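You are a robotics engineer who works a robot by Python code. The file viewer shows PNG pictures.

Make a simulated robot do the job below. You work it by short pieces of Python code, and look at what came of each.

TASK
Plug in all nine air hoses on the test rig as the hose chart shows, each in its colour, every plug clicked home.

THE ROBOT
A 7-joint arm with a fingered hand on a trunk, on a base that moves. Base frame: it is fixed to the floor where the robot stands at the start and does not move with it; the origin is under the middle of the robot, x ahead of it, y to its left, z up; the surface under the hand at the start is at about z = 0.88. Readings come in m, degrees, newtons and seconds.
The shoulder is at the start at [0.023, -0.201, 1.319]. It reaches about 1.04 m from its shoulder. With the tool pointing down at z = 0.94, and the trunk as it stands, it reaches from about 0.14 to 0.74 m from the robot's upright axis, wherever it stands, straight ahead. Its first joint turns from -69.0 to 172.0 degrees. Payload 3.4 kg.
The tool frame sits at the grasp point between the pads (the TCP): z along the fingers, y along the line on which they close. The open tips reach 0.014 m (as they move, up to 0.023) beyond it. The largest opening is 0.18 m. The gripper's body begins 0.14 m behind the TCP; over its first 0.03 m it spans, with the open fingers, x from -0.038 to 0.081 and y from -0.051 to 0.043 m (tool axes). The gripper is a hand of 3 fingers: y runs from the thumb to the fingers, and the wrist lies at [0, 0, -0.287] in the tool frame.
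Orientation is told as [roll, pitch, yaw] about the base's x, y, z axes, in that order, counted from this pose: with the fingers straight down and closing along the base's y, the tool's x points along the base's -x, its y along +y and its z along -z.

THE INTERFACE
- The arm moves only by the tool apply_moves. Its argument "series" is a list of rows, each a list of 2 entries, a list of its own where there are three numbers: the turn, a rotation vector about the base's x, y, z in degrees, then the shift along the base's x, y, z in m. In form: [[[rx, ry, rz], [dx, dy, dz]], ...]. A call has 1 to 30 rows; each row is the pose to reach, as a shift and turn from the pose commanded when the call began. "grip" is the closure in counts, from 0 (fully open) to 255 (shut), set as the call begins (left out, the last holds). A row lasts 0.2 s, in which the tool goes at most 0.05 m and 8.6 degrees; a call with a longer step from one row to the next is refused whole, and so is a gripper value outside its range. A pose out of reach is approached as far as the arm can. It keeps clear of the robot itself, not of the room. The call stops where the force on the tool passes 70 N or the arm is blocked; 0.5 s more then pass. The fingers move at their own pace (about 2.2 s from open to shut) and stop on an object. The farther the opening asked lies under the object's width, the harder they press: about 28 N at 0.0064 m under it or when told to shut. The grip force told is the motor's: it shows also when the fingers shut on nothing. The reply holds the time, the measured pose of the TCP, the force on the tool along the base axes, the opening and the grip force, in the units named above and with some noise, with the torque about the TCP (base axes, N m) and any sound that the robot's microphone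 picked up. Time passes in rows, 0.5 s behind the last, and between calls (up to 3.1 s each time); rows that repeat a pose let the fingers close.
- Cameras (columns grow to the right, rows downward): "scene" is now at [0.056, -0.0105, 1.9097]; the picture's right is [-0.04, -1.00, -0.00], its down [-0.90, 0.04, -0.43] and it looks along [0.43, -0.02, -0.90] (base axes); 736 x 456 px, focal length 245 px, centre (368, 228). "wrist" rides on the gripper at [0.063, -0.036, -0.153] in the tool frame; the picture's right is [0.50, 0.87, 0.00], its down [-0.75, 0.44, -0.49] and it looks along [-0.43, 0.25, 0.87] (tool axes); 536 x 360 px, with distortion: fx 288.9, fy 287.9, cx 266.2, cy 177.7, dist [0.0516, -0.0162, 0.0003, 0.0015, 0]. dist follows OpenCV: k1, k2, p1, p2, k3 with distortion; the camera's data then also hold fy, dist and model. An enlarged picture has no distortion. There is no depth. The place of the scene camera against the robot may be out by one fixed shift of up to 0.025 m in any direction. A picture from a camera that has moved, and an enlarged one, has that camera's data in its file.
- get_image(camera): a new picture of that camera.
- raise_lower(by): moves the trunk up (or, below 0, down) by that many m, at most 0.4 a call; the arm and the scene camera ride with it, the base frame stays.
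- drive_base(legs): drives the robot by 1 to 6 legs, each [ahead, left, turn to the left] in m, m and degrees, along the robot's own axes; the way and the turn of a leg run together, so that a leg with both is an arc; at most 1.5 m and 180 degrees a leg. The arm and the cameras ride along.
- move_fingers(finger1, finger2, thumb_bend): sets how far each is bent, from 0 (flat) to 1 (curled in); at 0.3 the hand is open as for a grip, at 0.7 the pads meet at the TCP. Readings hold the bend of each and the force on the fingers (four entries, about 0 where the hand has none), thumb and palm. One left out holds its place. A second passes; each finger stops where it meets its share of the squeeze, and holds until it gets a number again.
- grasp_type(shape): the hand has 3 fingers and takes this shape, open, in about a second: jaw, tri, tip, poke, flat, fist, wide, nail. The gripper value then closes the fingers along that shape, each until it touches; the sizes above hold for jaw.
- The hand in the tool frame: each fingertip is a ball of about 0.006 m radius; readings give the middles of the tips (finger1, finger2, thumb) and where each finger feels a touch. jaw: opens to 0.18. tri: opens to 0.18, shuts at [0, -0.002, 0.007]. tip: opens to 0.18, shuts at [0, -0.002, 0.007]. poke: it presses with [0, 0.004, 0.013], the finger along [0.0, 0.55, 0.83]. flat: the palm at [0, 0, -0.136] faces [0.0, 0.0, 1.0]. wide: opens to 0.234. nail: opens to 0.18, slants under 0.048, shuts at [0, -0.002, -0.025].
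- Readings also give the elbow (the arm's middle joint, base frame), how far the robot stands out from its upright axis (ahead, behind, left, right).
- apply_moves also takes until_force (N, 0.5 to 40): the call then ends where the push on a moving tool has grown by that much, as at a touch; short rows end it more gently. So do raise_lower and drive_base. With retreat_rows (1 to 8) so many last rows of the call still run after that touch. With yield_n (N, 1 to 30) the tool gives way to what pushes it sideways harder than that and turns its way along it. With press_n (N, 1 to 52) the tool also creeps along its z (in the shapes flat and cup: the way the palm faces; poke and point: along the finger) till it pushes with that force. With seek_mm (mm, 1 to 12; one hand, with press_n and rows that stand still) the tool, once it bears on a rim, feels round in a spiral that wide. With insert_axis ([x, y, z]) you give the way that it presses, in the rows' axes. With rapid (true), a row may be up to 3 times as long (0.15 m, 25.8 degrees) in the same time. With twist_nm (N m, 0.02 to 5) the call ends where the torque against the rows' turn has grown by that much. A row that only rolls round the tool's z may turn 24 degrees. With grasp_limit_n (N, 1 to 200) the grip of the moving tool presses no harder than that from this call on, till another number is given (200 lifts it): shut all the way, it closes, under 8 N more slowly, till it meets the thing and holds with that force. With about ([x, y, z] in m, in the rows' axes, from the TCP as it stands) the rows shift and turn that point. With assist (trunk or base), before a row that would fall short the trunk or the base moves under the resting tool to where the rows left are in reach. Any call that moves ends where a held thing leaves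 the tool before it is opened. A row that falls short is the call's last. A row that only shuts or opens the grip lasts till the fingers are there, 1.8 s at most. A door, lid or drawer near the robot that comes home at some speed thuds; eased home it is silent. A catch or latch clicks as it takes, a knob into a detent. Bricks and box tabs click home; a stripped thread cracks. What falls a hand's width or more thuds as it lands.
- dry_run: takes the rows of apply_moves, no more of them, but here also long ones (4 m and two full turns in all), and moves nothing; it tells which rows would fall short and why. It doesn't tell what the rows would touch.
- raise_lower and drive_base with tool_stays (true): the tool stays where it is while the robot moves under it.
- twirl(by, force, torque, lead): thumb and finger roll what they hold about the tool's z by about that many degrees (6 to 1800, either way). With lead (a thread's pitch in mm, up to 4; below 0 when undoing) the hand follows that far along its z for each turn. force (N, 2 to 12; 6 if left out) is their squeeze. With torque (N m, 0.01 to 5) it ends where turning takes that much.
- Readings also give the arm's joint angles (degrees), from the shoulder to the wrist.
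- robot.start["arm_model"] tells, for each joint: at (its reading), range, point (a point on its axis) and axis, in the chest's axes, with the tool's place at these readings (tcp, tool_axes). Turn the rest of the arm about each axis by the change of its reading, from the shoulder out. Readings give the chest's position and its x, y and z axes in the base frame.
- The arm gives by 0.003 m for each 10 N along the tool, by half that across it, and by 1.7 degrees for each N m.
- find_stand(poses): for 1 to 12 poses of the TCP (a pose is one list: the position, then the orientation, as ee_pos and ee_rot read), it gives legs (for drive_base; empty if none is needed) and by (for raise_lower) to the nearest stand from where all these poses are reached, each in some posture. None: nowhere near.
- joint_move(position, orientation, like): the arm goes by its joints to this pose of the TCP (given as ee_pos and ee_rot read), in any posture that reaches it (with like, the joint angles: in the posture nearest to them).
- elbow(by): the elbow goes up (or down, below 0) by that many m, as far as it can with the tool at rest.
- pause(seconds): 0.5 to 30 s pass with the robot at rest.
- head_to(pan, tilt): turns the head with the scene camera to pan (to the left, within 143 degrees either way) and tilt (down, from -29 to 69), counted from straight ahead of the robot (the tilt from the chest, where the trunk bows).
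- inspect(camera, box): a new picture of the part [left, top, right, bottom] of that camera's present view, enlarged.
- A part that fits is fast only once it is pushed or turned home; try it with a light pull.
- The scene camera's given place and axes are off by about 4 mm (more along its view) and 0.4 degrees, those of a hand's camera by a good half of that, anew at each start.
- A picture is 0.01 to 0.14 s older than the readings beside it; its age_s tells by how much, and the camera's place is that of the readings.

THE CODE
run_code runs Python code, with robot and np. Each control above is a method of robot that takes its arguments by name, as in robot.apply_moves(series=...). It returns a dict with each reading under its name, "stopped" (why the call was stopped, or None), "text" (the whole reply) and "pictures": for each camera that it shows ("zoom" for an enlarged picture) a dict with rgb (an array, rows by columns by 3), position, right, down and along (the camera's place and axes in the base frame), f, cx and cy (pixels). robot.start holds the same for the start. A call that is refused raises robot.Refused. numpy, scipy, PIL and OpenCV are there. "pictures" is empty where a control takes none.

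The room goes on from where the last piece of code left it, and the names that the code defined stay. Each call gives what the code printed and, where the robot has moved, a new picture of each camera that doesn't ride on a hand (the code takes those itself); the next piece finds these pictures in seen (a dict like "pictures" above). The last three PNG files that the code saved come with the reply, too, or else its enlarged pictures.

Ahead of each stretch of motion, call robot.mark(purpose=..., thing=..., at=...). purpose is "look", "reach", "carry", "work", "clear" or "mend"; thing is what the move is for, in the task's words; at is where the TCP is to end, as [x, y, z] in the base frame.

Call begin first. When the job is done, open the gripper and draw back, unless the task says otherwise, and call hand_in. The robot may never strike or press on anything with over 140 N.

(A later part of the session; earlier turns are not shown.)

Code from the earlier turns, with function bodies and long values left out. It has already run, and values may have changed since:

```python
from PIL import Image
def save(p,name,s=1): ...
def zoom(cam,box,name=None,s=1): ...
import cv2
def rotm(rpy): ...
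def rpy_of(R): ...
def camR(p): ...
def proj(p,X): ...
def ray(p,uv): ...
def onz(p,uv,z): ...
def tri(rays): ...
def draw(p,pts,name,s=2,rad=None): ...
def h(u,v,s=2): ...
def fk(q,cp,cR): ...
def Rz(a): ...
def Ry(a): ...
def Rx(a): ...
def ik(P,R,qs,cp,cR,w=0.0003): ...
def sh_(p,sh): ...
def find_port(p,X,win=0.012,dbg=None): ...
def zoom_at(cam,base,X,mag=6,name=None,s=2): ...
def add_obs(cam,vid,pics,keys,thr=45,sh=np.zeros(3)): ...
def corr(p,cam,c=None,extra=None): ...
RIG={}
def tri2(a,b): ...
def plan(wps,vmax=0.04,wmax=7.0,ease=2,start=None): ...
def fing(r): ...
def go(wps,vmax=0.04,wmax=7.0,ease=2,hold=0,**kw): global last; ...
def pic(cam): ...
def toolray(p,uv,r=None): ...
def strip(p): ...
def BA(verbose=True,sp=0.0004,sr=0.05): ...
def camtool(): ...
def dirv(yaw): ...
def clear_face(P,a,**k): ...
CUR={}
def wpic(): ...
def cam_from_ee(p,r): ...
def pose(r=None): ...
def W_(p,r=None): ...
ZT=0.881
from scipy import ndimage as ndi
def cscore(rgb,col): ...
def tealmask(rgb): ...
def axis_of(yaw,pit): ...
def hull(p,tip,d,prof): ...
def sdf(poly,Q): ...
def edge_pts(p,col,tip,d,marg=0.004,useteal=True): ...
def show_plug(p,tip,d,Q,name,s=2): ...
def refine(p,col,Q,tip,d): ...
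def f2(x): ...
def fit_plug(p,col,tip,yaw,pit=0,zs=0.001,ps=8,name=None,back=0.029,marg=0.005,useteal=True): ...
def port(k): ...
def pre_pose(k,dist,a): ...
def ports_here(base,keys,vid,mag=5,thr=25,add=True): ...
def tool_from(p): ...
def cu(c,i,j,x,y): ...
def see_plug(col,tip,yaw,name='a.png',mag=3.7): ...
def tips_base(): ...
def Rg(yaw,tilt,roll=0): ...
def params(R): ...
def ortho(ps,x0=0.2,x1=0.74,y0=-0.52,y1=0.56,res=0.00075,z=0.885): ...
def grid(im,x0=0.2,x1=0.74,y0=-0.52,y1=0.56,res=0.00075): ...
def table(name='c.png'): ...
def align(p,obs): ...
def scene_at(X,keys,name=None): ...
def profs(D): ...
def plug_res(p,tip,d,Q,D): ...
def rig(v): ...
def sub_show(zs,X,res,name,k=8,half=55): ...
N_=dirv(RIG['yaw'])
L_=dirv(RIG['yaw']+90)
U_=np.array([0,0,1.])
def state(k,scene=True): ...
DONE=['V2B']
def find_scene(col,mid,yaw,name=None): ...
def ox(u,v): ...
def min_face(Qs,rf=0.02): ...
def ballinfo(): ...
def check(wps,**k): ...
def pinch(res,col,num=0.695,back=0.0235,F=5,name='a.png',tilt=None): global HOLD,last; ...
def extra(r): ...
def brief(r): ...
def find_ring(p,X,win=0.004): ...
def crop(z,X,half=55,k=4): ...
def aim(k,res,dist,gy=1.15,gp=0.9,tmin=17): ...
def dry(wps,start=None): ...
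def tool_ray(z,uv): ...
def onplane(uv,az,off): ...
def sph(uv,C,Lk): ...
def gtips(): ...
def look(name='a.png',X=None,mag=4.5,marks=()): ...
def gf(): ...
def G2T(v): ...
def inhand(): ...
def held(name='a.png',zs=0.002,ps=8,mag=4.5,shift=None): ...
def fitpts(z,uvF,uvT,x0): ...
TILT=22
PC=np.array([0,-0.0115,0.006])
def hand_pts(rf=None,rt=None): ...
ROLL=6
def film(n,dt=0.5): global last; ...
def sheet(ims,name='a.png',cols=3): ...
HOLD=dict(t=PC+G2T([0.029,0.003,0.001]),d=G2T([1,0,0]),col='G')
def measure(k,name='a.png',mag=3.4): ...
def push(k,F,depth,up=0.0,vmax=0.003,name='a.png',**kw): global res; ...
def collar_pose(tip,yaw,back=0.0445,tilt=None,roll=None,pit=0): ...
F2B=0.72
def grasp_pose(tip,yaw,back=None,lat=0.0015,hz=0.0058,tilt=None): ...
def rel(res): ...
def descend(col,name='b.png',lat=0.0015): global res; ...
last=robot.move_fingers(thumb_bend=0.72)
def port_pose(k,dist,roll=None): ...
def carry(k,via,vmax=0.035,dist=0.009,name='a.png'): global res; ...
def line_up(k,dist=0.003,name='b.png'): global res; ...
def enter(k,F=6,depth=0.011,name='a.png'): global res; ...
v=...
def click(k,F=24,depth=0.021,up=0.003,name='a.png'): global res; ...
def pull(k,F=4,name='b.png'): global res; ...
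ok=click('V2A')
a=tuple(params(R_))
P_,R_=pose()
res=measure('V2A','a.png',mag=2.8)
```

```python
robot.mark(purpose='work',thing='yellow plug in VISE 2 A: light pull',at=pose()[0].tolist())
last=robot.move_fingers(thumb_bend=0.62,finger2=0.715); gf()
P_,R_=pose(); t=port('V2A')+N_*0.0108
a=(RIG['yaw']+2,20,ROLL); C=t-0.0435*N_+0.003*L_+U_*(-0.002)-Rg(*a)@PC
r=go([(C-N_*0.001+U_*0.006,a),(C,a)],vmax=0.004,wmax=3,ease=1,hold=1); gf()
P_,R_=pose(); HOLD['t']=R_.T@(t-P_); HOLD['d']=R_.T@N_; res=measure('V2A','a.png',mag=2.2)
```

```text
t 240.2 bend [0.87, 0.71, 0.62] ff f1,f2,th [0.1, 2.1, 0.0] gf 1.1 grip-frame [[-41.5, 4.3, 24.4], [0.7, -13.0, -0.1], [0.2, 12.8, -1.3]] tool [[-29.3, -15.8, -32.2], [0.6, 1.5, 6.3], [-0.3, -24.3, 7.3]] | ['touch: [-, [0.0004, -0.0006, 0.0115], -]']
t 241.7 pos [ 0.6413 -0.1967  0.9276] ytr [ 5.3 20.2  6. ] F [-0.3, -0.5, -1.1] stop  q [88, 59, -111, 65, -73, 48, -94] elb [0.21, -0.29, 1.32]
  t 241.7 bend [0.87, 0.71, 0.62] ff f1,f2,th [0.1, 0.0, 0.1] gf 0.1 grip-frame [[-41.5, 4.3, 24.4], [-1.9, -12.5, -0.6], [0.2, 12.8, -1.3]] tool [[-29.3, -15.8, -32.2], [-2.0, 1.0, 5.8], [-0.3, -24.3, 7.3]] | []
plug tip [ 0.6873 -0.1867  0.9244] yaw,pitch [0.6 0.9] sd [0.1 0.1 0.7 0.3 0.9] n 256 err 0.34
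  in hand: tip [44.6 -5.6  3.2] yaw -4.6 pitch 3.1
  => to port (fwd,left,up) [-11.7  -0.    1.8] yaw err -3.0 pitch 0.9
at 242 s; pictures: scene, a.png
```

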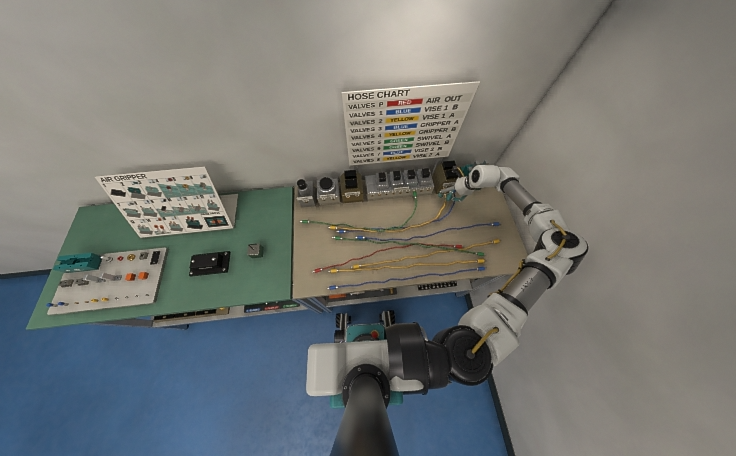

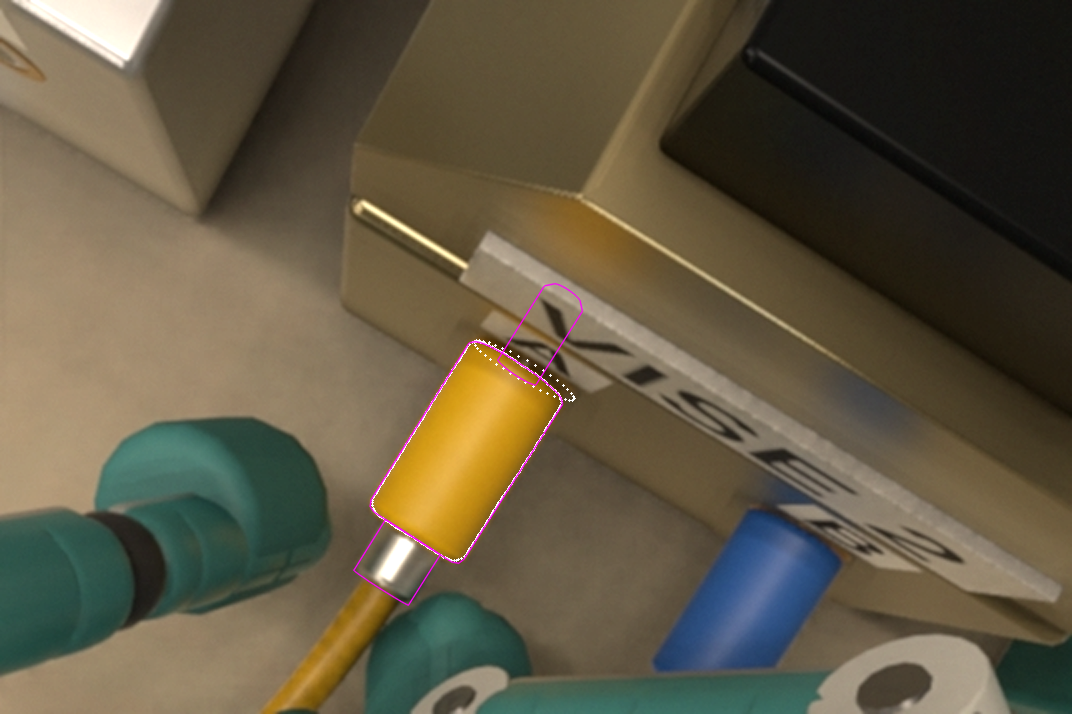

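```python
last=robot.move_fingers(thumb_bend=0.705); gf(); print(last['force'])
P_,R_=pose(); a=tuple(params(R_))
r=go([(P_-N_*0.006,a)],vmax=0.002,ease=0,until_force=4); gf()
P_,R_=pose(); HOLD['t']=R_.T@(port('V2A')+N_*0.012-P_); HOLD['d']=R_.T@N_; res=measure('V2A','a.png',mag=2.4)
table('c.png')
```

```text
t 242.9 bend [0.87, 0.7, 0.7] ff f1,f2,th [0.0, 5.3, 12.8] gf 9.2 grip-frame [[-41.5, 4.3, 24.4], [-2.8, -16.4, -1.0], [1.2, -2.0, -2.7]] tool [[-29.3, -15.8, -32.2], [-3.0, 4.9, 5.9], [0.1, -9.5, 9.0]] | ['touch: [-, [-0.0001, 0.0017, 0.0058], [0.0006, -0.0053, 0.0078]]']
[-2.6, 3.8, -0.4]
t 244.3 pos [ 0.6398 -0.1933  0.9289] ytr [ 5.6 20.3  6.3] F [0.1, 3.4, 1.6] stop stopped in row 4: the force on the tool changed by as much a q [88, 59, -111, 66, -73, 48, -94] elb [0.21, -0.29, 1.32]
  t 244.3 bend [0.87, 0.71, 0.7] ff f1,f2,th [0.1, 5.2, 11.7] gf 8.4 grip-frame [[-41.5, 4.3, 24.4], [-2.8, -16.4, -1.0], [1.2, -2.0, -2.7]] tool [[-29.3, -15.8, -32.2], [-3.0, 4.9, 5.9], [0.1, -9.5, 9.0]] | ['touch: [-, [0.0002, 0.0012, 0.0071], [0.0004, -0.006, 0.0086]]']
plug tip [ 0.6871 -0.1857  0.9262] yaw,pitch [7.4 2.8] sd [0.1 0.1 0.6 0.3 1.2] n 274 err 0.23
  in hand: tip [45.7 -8.3  3.9] yaw 2.1 pitch 4.2
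  => to port (fwd,left,up) [-11.6  -1.   -0. ] yaw err 3.9 pitch 2.8
at 244 s; pictures: scene, a.png, c.png
```

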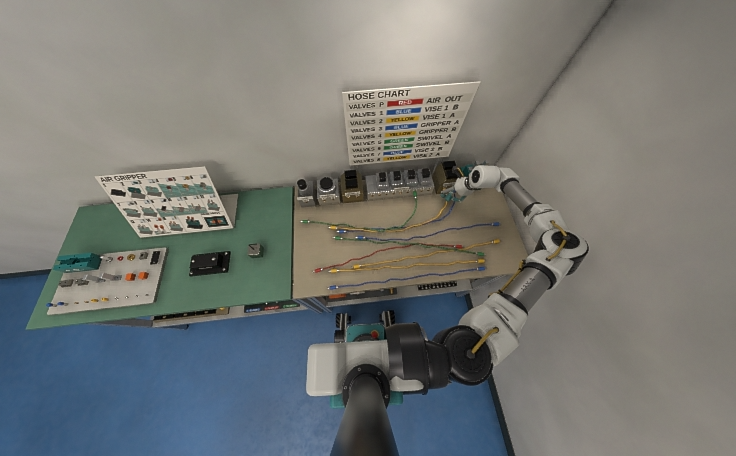

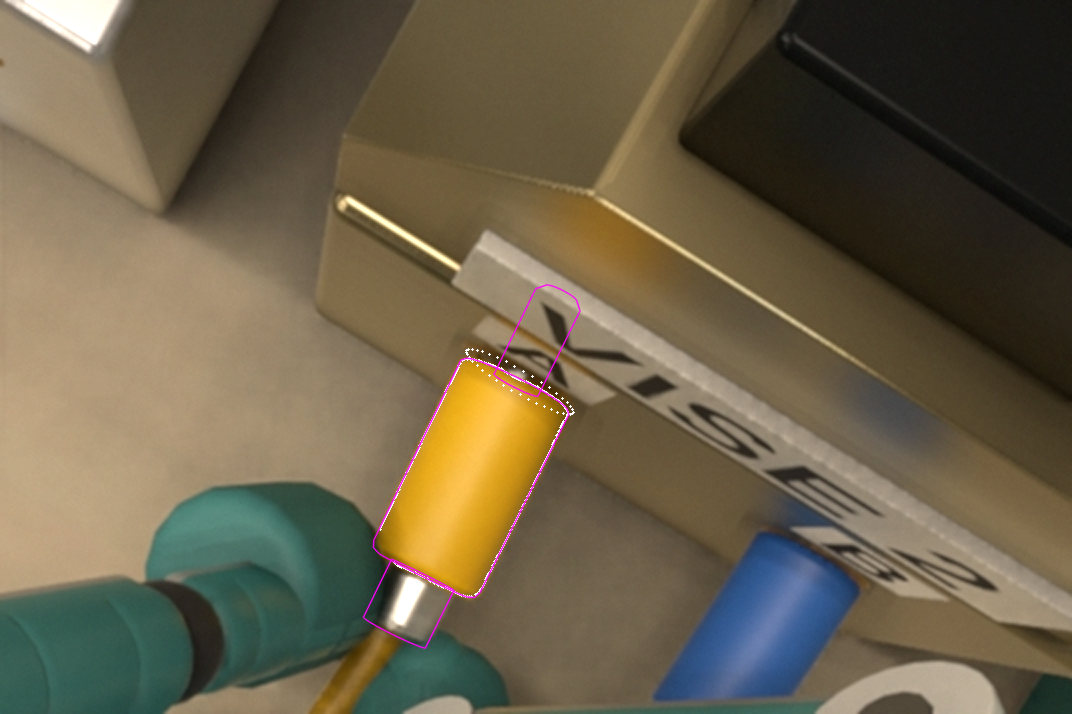

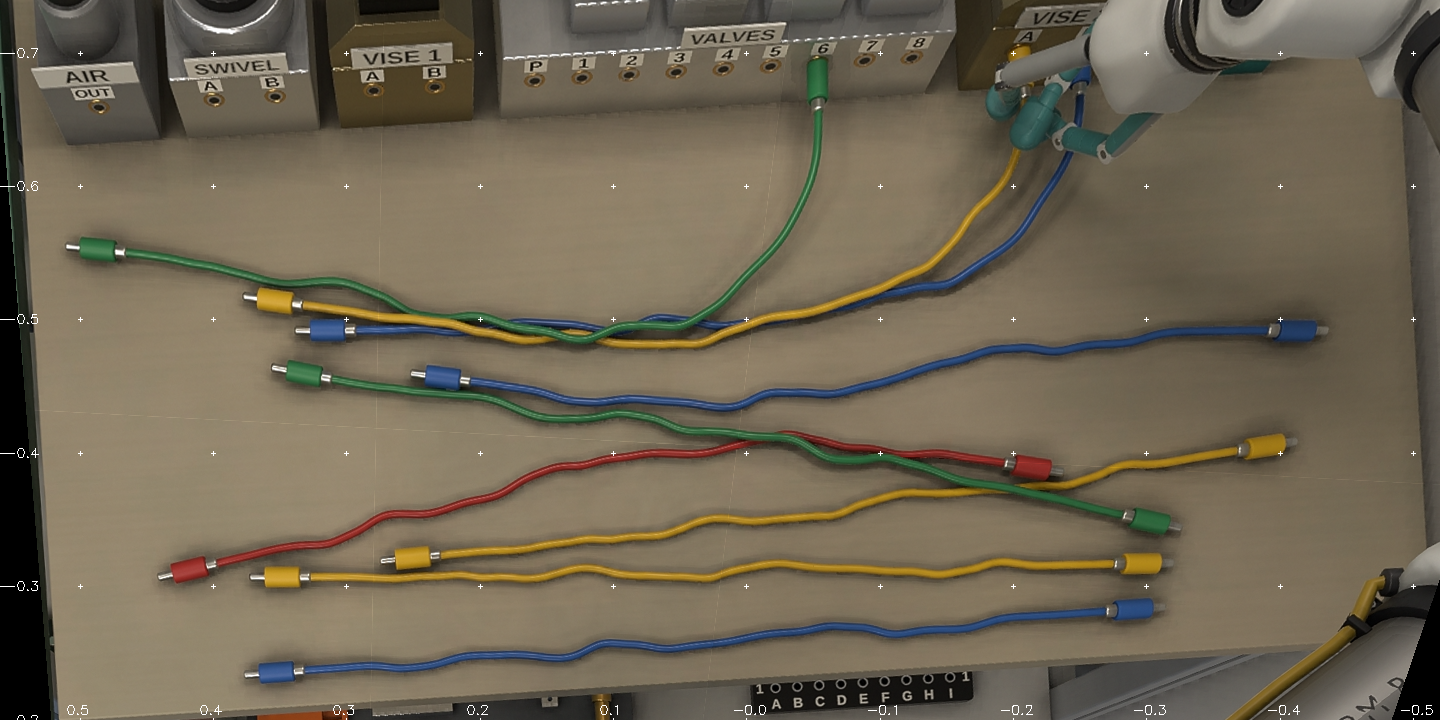

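```python
DONE.append('V2A')
def detail(c,half=0.07,name='a.png',zz=0.005,res_=0.00016,cam='scene',src=None):
    X=np.r_[c[:2],ZT+zz]
    if src is None:
        sc=corr(pic('scene'),'scene'); src=corr(zoom_at('scene',sc,X,6),'scene')
    n=int(2*half/res_); g=(np.arange(n)-n/2)*res_; U,V=np.meshgrid(g,g); Pts=np.c_[(X[0]-V).ravel(),(X[1]-U).ravel(),np.full(U.size,X[2])]
    uv=proj(src,Pts).astype(np.float32).reshape(n,n,2); im=cv2.remap(src['rgb'],uv[...,0],uv[...,1],cv2.INTER_CUBIC); im=np.clip(im*1.3,0,255).astype(np.uint8)
    for x in np.arange(np.ceil((X[0]-half)*100),(X[0]+half)*100):
        for y in np.arange(np.ceil((X[1]-half)*100),(X[1]+half)*100):
            u,v=int((X[1]-y/100)/res_+n/2),int((X[0]-x/100)/res_+n/2); cv2.circle(im,(u,v),1,(255,255,255),-1)
            if x%2==0 and y==np.floor((X[1]+half)*100-1e-6): cv2.putText(im,'%d'%x,(2,v+4),0,0.45,(255,255,255),1)
            if y%2==0 and x==np.ceil((X[0]-half)*100): cv2.putText(im,'%d'%y,(u-8,n-4),0,0.45,(255,255,255),1)
    if name: Image.fromarray(im).save(name)
    return im
res=find_scene('Y',(0.514,0.355),84,None); detail((0.5,0.31),half=0.085,res_=0.00017); detail((0.49,0.12),half=0.1,res_=0.0002,name='b.png')
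```

```text
plug tip [0.5171 0.3777 0.8884] yaw,pitch [81.2 -0. ] sd [0.1 0.1 0.1 0.3 0.2] n 287 err 2.29
at 244 s; pictures: a.png, b.png
```

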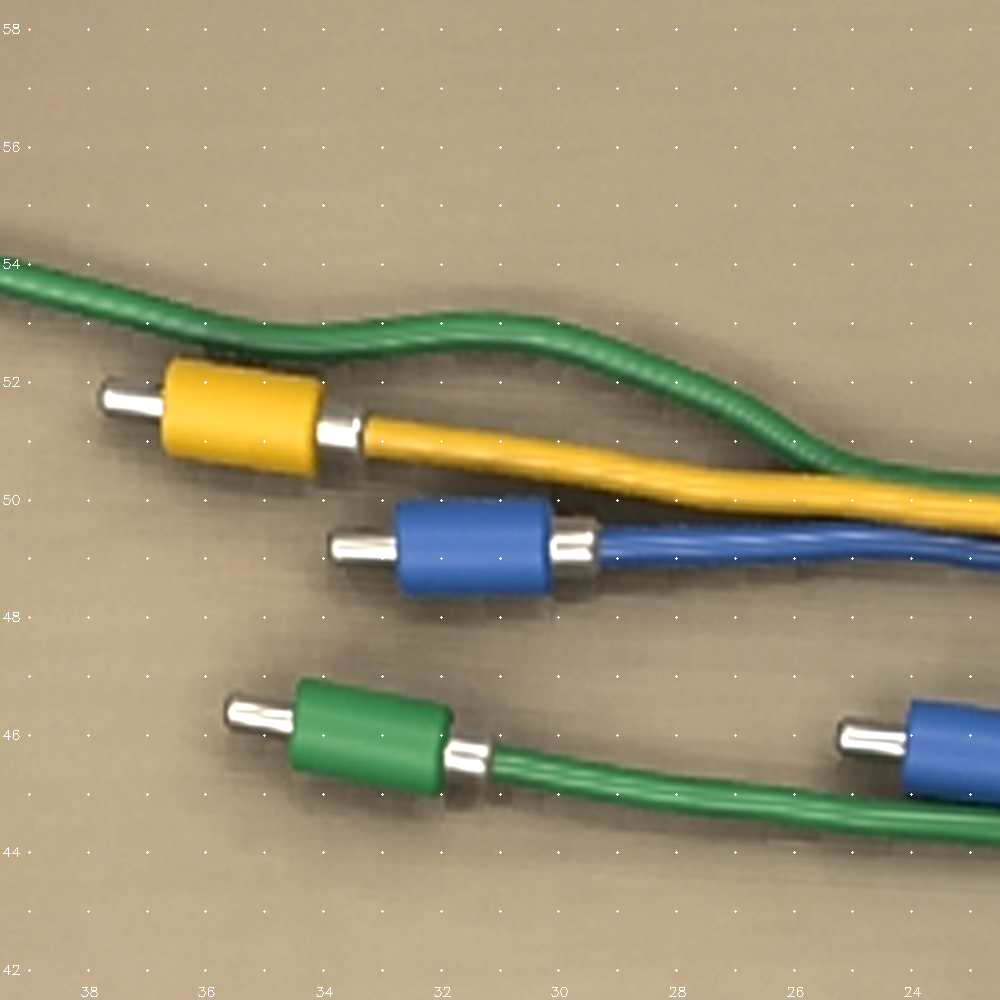

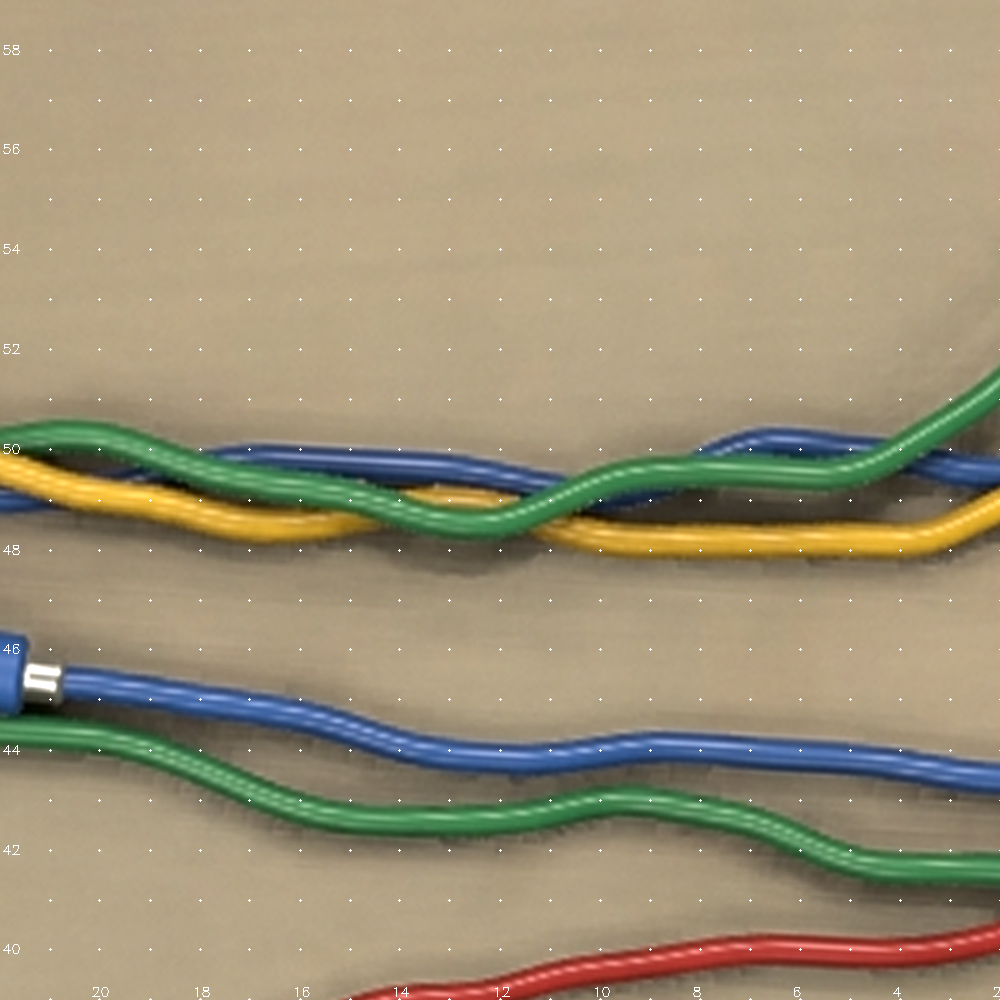

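```python
THO=0.635
def release(k):
    global last
    P_,R_=pose(); robot.mark(purpose='clear',thing='plug in port '+k,at=(P_+[-0.01,0,0.03]).tolist())
    last=robot.move_fingers(thumb_bend=THO,finger2=F2B); gf()
def approach(col,tip,yaw,via,thing,h=0.02,lat=-0.001,lift=True,name='a.png'):
    global res
    P_,R_=pose(); a0=tuple(params(R_)); G,a=grasp_pose(tip,yaw,lat=lat)
    wps=([(P_-N_*0.006+U_*0.022,a0)] if lift else [])+[(np.array(p[:3],float),(p[3],TILT,ROLL)) for p in via]+[(G+[0,0,h+0.022]-0.004*dirv(yaw),a),(G+[0,0,h],a)]
    if not check(wps,vmax=0.045): return False
    robot.mark(purpose='reach',thing=thing,at=G.tolist())
    r=go(wps,vmax=0.045,hold=1); gf(); HOLD['col']=col
    if r['stopped']: return False
    res=see_plug(col,tip,yaw,name=name,mag=2.8); rel(res); return True
tip,yaw=res[0],82.5
release('V2A')
approach('Y',tip,yaw,[(0.57,-0.1,0.975,15),(0.52,0.2,0.965,65)],'yellow plug for VALVES 8')
```

```text
t 246.3 bend [0.87, 0.72, 0.63] ff f1,f2,th [0.0, 0.0, 0.0] gf 0.1 grip-frame [[-41.5, 4.3, 24.4], [-0.7, -11.5, 2.1], [0.3, 11.7, -0.4]] tool [[-29.3, -15.8, -32.2], [0.1, 0.0, 3.8], [0.1, -23.2, 6.5]] | []
17 rows; face room 16 mm; every row is in reach
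t 250.1 pos [0.5195 0.3319 0.9137] ytr [82.6 22.   5.8] F [0.1, 0.3, -0.3] stop  q [83, 19, -106, 73, -74, 55, -125] elb [0.36, -0.07, 1.28]
  t 250.1 bend [0.87, 0.72, 0.63] ff f1,f2,th [0.0, 0.0, 0.0] gf 0.1 grip-frame [[-41.5, 4.3, 24.4], [-0.7, -11.5, 2.1], [0.4, 11.4, -2.6]] tool [[-29.3, -15.8, -32.2], [0.1, 0.0, 3.8], [-0.6, -22.9, 8.6]] | []
plug tip [0.5169 0.3769 0.8885] yaw,pitch [81.1 -1.1] sd [0.1 0.1 0.4 0.2 0.6] n 287 err 0.28
  in hand: tip [ 42.   -5.7 -20.3] yaw -1.6 pitch -0.9
at 250 s; pictures: scene, a.png
```

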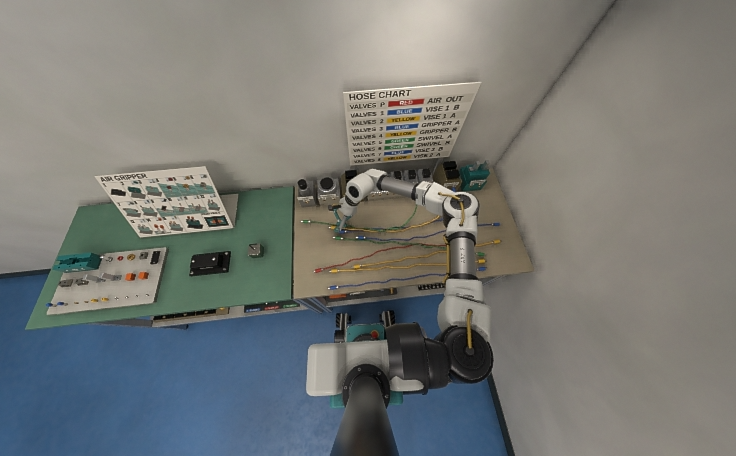

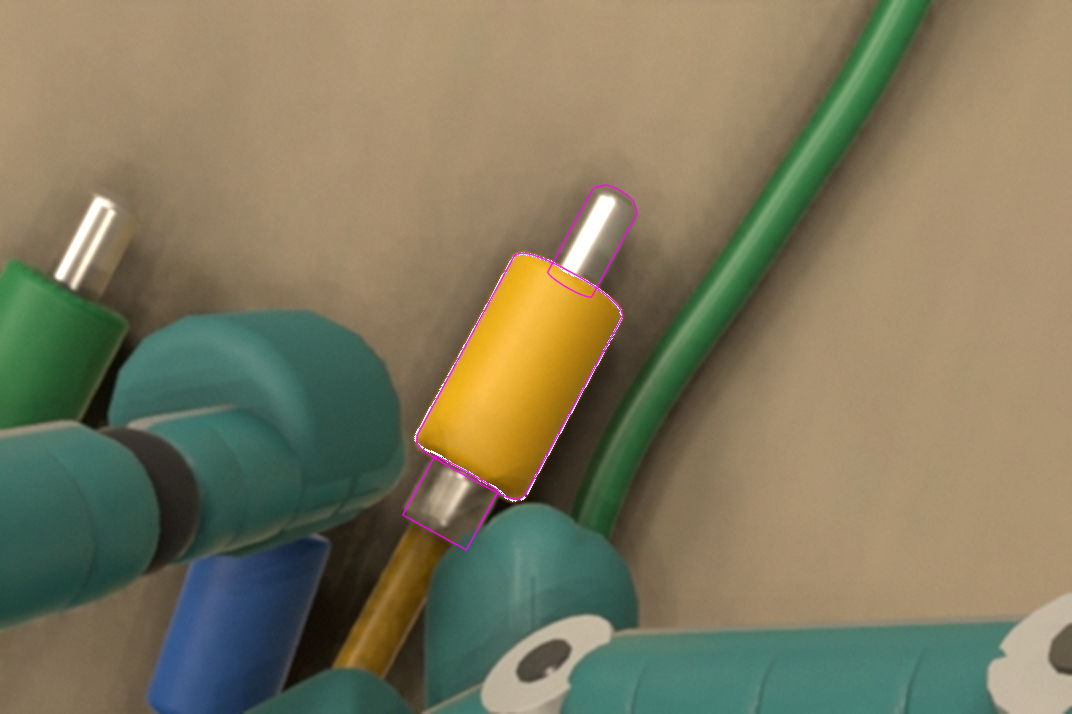

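```python
last=robot.move_fingers(thumb_bend=0.645); gf()
BACK=0.0428
descend('Y',name='a.png',lat=-0.002)
```

```text
t 251.0 bend [0.87, 0.72, 0.64] ff f1,f2,th [0.0, 0.0, 0.0] gf 0.1 grip-frame [[-41.5, 4.3, 24.4], [-0.7, -11.5, 2.1], [-0.2, 7.6, -0.5]] tool [[-29.3, -15.8, -32.2], [0.1, 0.0, 3.8], [-0.4, -19.1, 6.4]] | []
t 253.0 pos [0.5215 0.3292 0.8938] ytr [80.8 21.7  6.2] F [-0.4, 0.9, 1.9] stop stopped in row 7: the force on the tool changed by as much a q [81, 19, -106, 71, -74, 54, -125] elb [0.36, -0.07, 1.27]
  t 253.0 bend [0.87, 0.72, 0.63] ff f1,f2,th [0.1, 0.5, 0.3] gf 0.1 grip-frame [[-41.5, 4.3, 24.4], [-0.7, -11.5, 2.1], [-0.2, 7.6, -0.5]] tool [[-29.3, -15.8, -32.2], [0.1, 0.0, 3.8], [-0.4, -19.1, 6.4]] | ['touch: [-, [-0.0008, -0.0045, 0.0053], -]']
  tip heights [9.3 8.8]
plug tip [0.5184 0.376  0.8893] yaw,pitch [80.9 -0.4] sd [0.1 0.1 0.3 0.2 0.6] n 279 err 0.27
  in hand: tip [43.4 -1.5  0.2] yaw 0.0 pitch -0.1
at 253 s; pictures: scene, a.png
```

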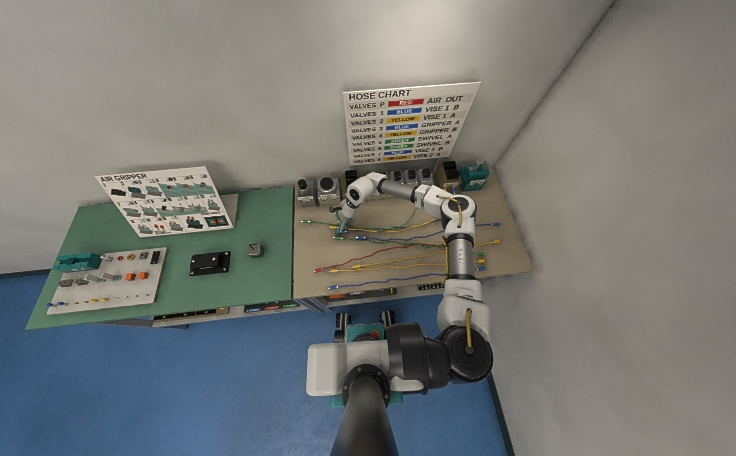

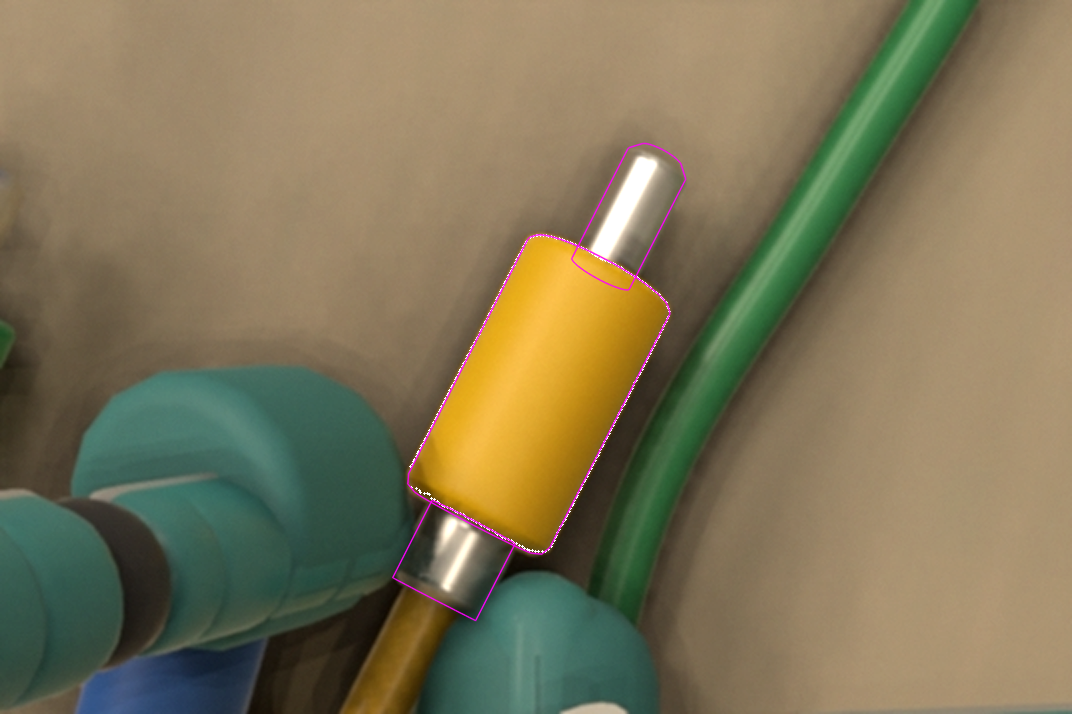

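```python
def grab(thing,k,dxy=(0,0),dyaw=0,name='b.png',num=0.72):
    global last,res
    last=robot.move_fingers(thumb_bend=num); gf()
    P_,R_=pose(); a=params(R_)
    robot.mark(purpose='carry',thing=thing,at=(port(k)-N_*0.05).tolist())
    r=go([(P_+[dxy[0],dxy[1],0.018],(a[0]+dyaw,a[1],a[2]))],vmax=0.009,ease=1); gf()
    HOLD['t']=PC+G2T([0.042,-0.009,0.001]); HOLD['d']=G2T(axis_of(-3,1)); res=held(name,mag=3.0)
    return last['finger forces'][1]>5 and last['finger forces'][4]>5
grab('yellow plug to VALVES 8','8',(-0.004,-0.004),-2)
```

```text
t 254.1 bend [0.87, 0.71, 0.7] ff f1,f2,th [0.0, 6.8, 12.1] gf 9.3 grip-frame [[-41.5, 4.3, 24.4], [-1.7, -15.2, 1.3], [1.3, 0.7, -3.9]] tool [[-29.3, -15.8, -32.2], [-1.1, 3.7, 4.1], [-0.3, -12.2, 10.1]] | ['touch: [-, [-0.0018, -0.0006, 0.0068], [-0.0021, -0.0113, 0.0127]]']
t 255.6 pos [0.5167 0.3264 0.9113] ytr [79.  22.   6.2] F [-0.4, 0.4, -0.3] stop  q [83, 21, -106, 75, -75, 53, -120] elb [0.35, -0.08, 1.28]
  t 255.6 bend [0.87, 0.72, 0.69] ff f1,f2,th [0.0, 10.1, 8.9] gf 9.6 grip-frame [[-41.5, 4.3, 24.4], [-0.9, -12.3, 0.9], [1.9, 3.8, -5.4]] tool [[-29.3, -15.8, -32.2], [-0.5, 0.8, 4.8], [-0.2, -15.3, 11.7]] | ['touch: [-, [-0.0019, -0.0034, 0.0101], [-0.0006, -0.0114, 0.0099]]']
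plug tip [0.5227 0.3721 0.9053] yaw,pitch [72.5  1.4] sd [0.1 0.1 0.6 0.2 1.2] n 228 err 0.17
  in hand: tip [43.7 -9.3 -0.7] yaw -6.3 pitch 2.0
at 256 s; pictures: scene, b.png
```

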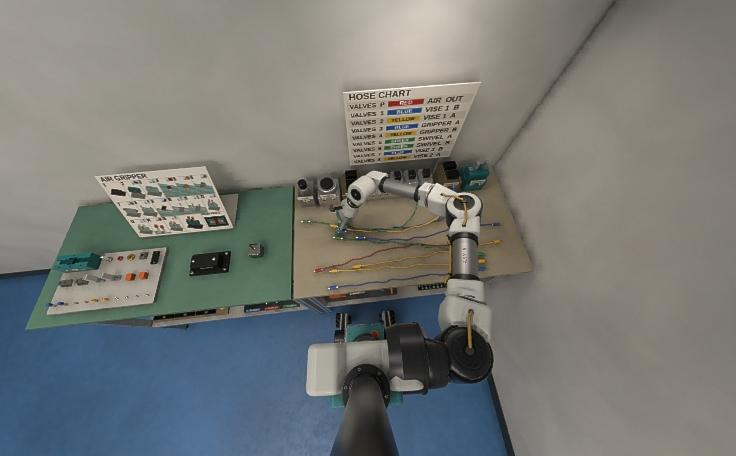

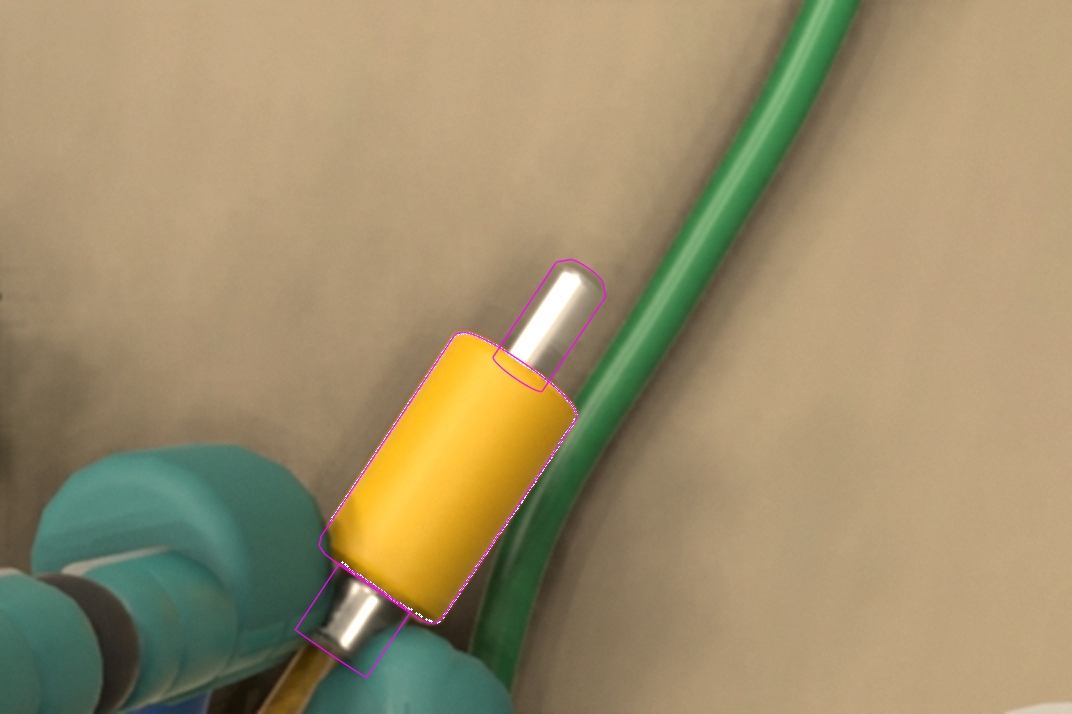

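```python
def carry(k,via,vmax=0.04,dist=0.009,name='a.png',tab='c.png'):
    global res
    CUR['shift']=np.zeros(3); Pp,ap=port_pose(k,dist)
    wps=[(np.array(p[:3],float),(p[3],TILT+(p[4] if len(p)>4 else 0),ROLL)) for p in via]+[(Pp-N_*0.022+U_*0.004,ap),(Pp,ap)]
    if not check(wps,vmax=vmax): return False
    r=go(wps,vmax=vmax,hold=1); gf()
    if tab: table(tab)
    if r['stopped']: return False
    res=measure(k,name,mag=2.8); return True
carry('8',[(0.49,0.30,0.945,68,4),(0.465,0.20,0.995,42,12),(0.48,0.03,1.01,18,13),(0.54,-0.085,0.97,8,6)])
```

```text
18 rows; face room 30 mm; every row is in reach
t 259.9 pos [ 0.6174 -0.1243  0.9332] ytr [ 9.6 20.4  5.8] F [0.6, 0.9, -0.5] stop  q [92, 59, -114, 77, -80, 48, -84] elb [0.21, -0.29, 1.33]
  t 259.9 bend [0.87, 0.71, 0.7] ff f1,f2,th [0.0, 10.7, 5.5] gf 8.3 grip-frame [[-41.5, 4.3, 24.4], [-2.4, -12.9, -1.2], [3.1, 0.5, -6.2]] tool [[-29.3, -15.8, -32.2], [-2.7, 1.4, 6.2], [0.6, -12.0, 12.9]] | ['touch: [-, [-0.0032, -0.0006, 0.0122], [0.0, -0.0083, 0.0123]]']
  rings ['8'] camera shift [0.6 0.4 0. ] res [-0. -0.]
plug tip [ 0.665  -0.1173  0.9219] yaw,pitch [-3.9 -8.3] sd [0.2 0.3 1.2 0.7 1.3] n 109 err 6.68
  in hand: tip [ 45.5 -14.1  -4.2] yaw -14.2 pitch -5.4
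  => to port (fwd,left,up) [6.4 6.6 4.3] yaw err -7.4 pitch -8.3
at 260 s; pictures: scene, c.png, a.png
```

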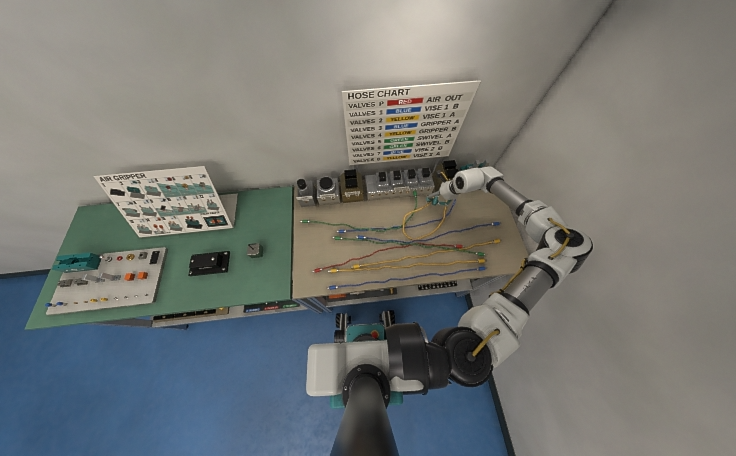

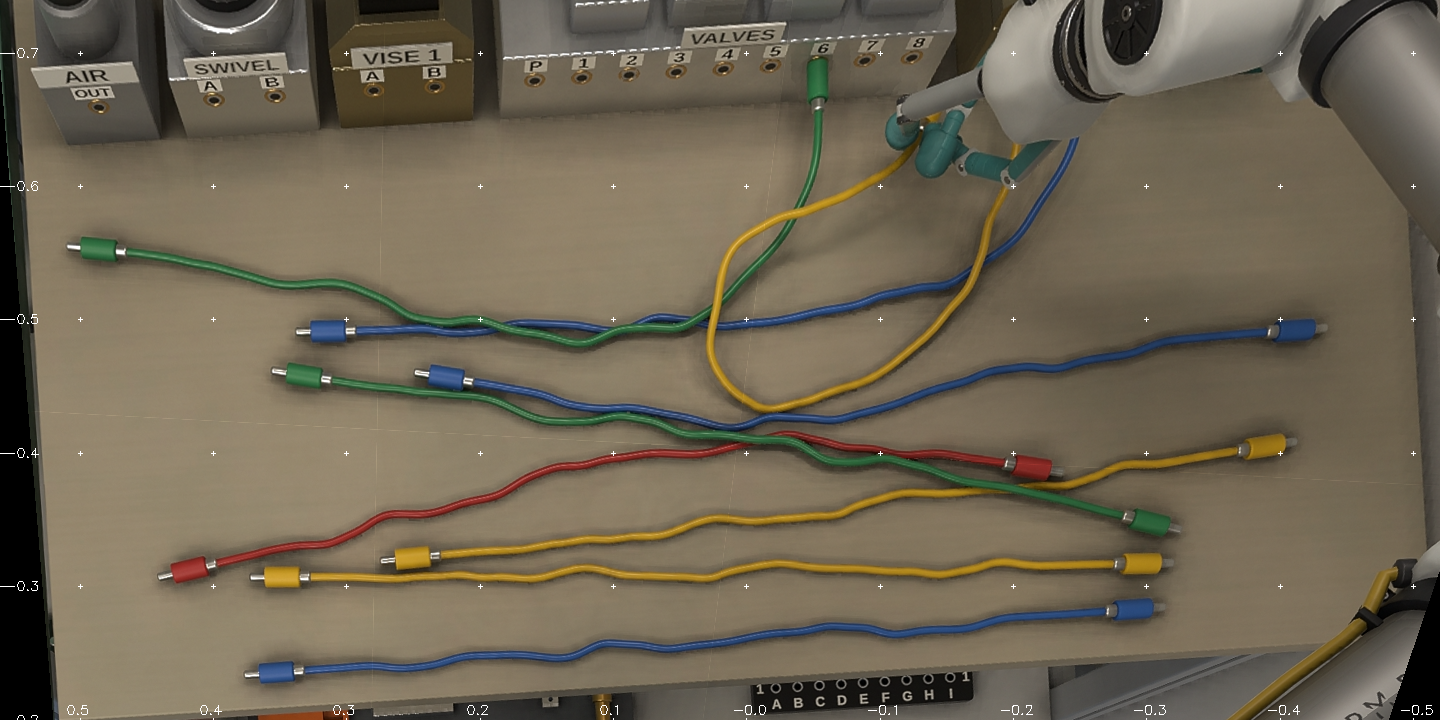

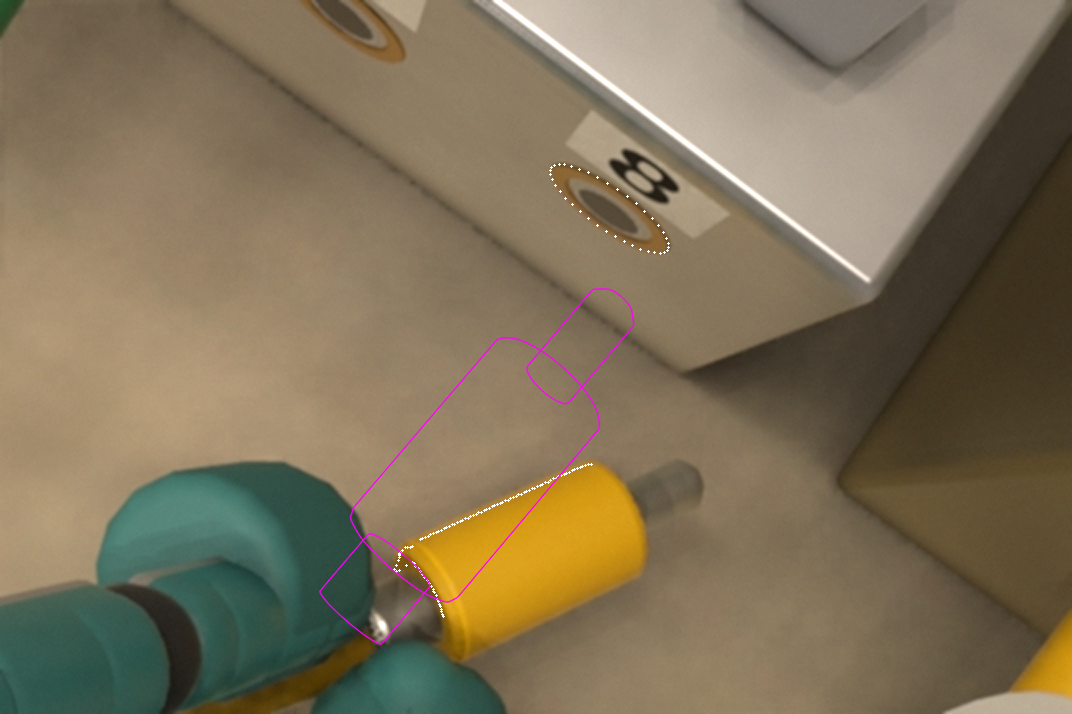

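```python
robot.mark(purpose='mend',thing='yellow plug that shifted in the fingers',at=[0.555,-0.095,0.895])
a=(-5,TILT,ROLL); M=np.array([0.556,-0.088,ZT+0.010]); G=M-Rg(*a)@(PC+G2T([0,-0.006,0]))
r=go([(G+[0.012,-0.005,0.022],a),(G,a)],vmax=0.015,ease=1); gf()
last=robot.move_fingers(thumb_bend=0.625,finger2=F2B); gf()
w0=W_(pic('wrist')); save(w0,'a.png',2)
```

```text
t 262.1 pos [ 0.5544 -0.092   0.8972] ytr [-4.6 21.9  6.1] F [0.5, -1.2, 5.4] stop  q [92, 62, -117, 94, -104, 44, -45] elb [0.19, -0.3, 1.33]
  t 262.1 bend [0.87, 0.71, 0.7] ff f1,f2,th [0.0, 8.4, 6.1] gf 7.5 grip-frame [[-41.5, 4.3, 24.4], [-3.4, -12.4, -0.5], [3.1, 0.5, -6.2]] tool [[-29.3, -15.8, -32.2], [-3.3, 0.9, 5.2], [0.6, -12.0, 12.9]] | ['touch: [-, [-0.0016, -0.0027, 0.0099], [-0.0008, -0.0101, 0.0142]]']
  t 263.5 bend [0.87, 0.72, 0.63] ff f1,f2,th [0.0, 0.3, 0.1] gf 0.2 grip-frame [[-41.5, 4.3, 24.4], [-1.6, -12.2, 1.5], [2.3, 19.3, -5.1]] tool [[-29.3, -15.8, -32.2], [-0.9, 0.7, 4.0], [0.2, -30.8, 11.6]] | ['touch: [-, [0.0024, -0.003, 0.0071], -]']
at 264 s; pictures: scene, a.png
```

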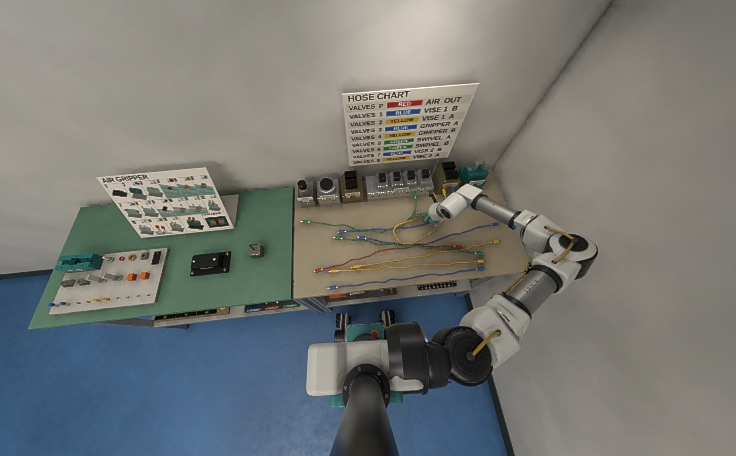

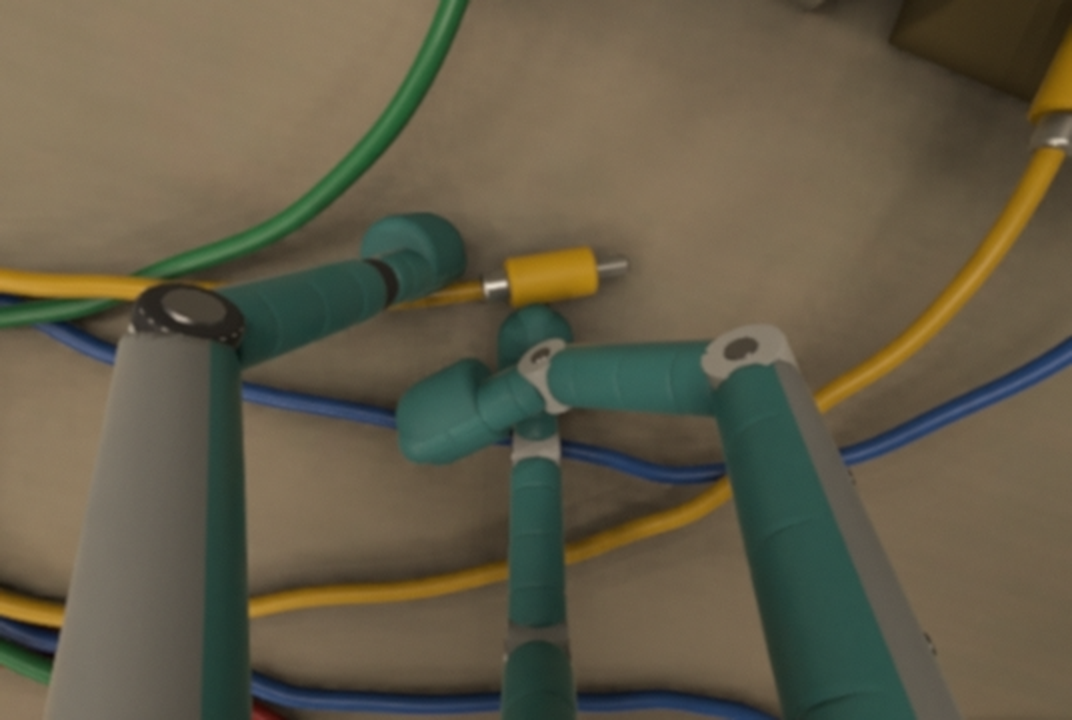

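```python
def locate(col,near,rad=0.05,name='a.png'):
    "find the sleeve nearest to a place in the wrist picture, then fit it"
    w0=W_(pic('wrist')); X=np.r_[near[:2],ZT+0.0074]; z=W_(zoom_at('wrist',w0,X,2.0)); px=z['f']/((X-z['position'])@z['along'])
    m=cv2.GaussianBlur(cscore(z['rgb'],col),(0,0),1)>0; m=ndi.binary_fill_holes(m); k=int(0.0105*px)|1
    mo=cv2.morphologyEx(m.astype(np.uint8),cv2.MORPH_OPEN,cv2.getStructuringElement(cv2.MORPH_ELLIPSE,(k,k))); lab,n=ndi.label(mo); best=None
    for i in range(1,n+1):
        vv,uu=np.nonzero(lab==i); Pts=np.array([onz(z,(u,v),ZT+0.0074) for u,v in zip(uu[::7],vv[::7])]); c=Pts.mean(0); dd=np.linalg.norm(c-X)
        if best is None or dd<best[0]: best=(dd,c,np.linalg.svd(Pts-c,full_matrices=False)[2][0])
    return best
P_,R_=pose(); a0=params(R_)
M=np.array([0.556,-0.078,ZT+0.028]); a=(-68,TILT,ROLL); G=M-Rg(*a)@PC
r=go([(P_+[0,0,0.017],(-8,TILT,ROLL)),(G,a)],vmax=0.015,ease=1,hold=1); gf()
b=locate('Y',(0.555,-0.1)); print(b); d=b[2]*np.sign(b[2]@dirv(-70)); yw=np.degrees(np.arctan2(d[1],d[0]))
res=see_plug('Y',b[1]+0.025*d,yw,name='a.png',mag=2.4); rel(res); table('c.png')
```

```text
t 266.4 pos [ 0.5424 -0.0807  0.9132] ytr [-68.3  22.    5.8] F [-0.4, -0.2, 0.7] stop  q [90, 47, -111, 93, -115, 75, 32] elb [0.27, -0.23, 1.33]
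  t 266.4 bend [0.87, 0.72, 0.62] ff f1,f2,th [0.0, 0.1, 0.0] gf 0.0 grip-frame [[-41.5, 4.3, 24.4], [-1.6, -11.0, 1.5], [1.0, 14.3, -2.0]] tool [[-29.3, -15.8, -32.2], [-0.9, -0.5, 4.0], [0.2, -25.8, 8.2]] | []
(np.float64(0.014288777444804682), array([ 0.56800927, -0.09409001,  0.8884    ]), array([ 2.55172585e-01, -9.66895523e-01,  2.82380297e-25]))
plug tip [ 0.5733 -0.1161  0.8883] yaw,pitch [-76.7  -1.3] sd [0.1 0.1 0.5 0.3 0.7] n 194 err 0.25
  in hand: tip [ 42.1   1.5 -20.8] yaw -8.5 pitch -0.5
at 266 s; pictures: scene, a.png, c.png
```

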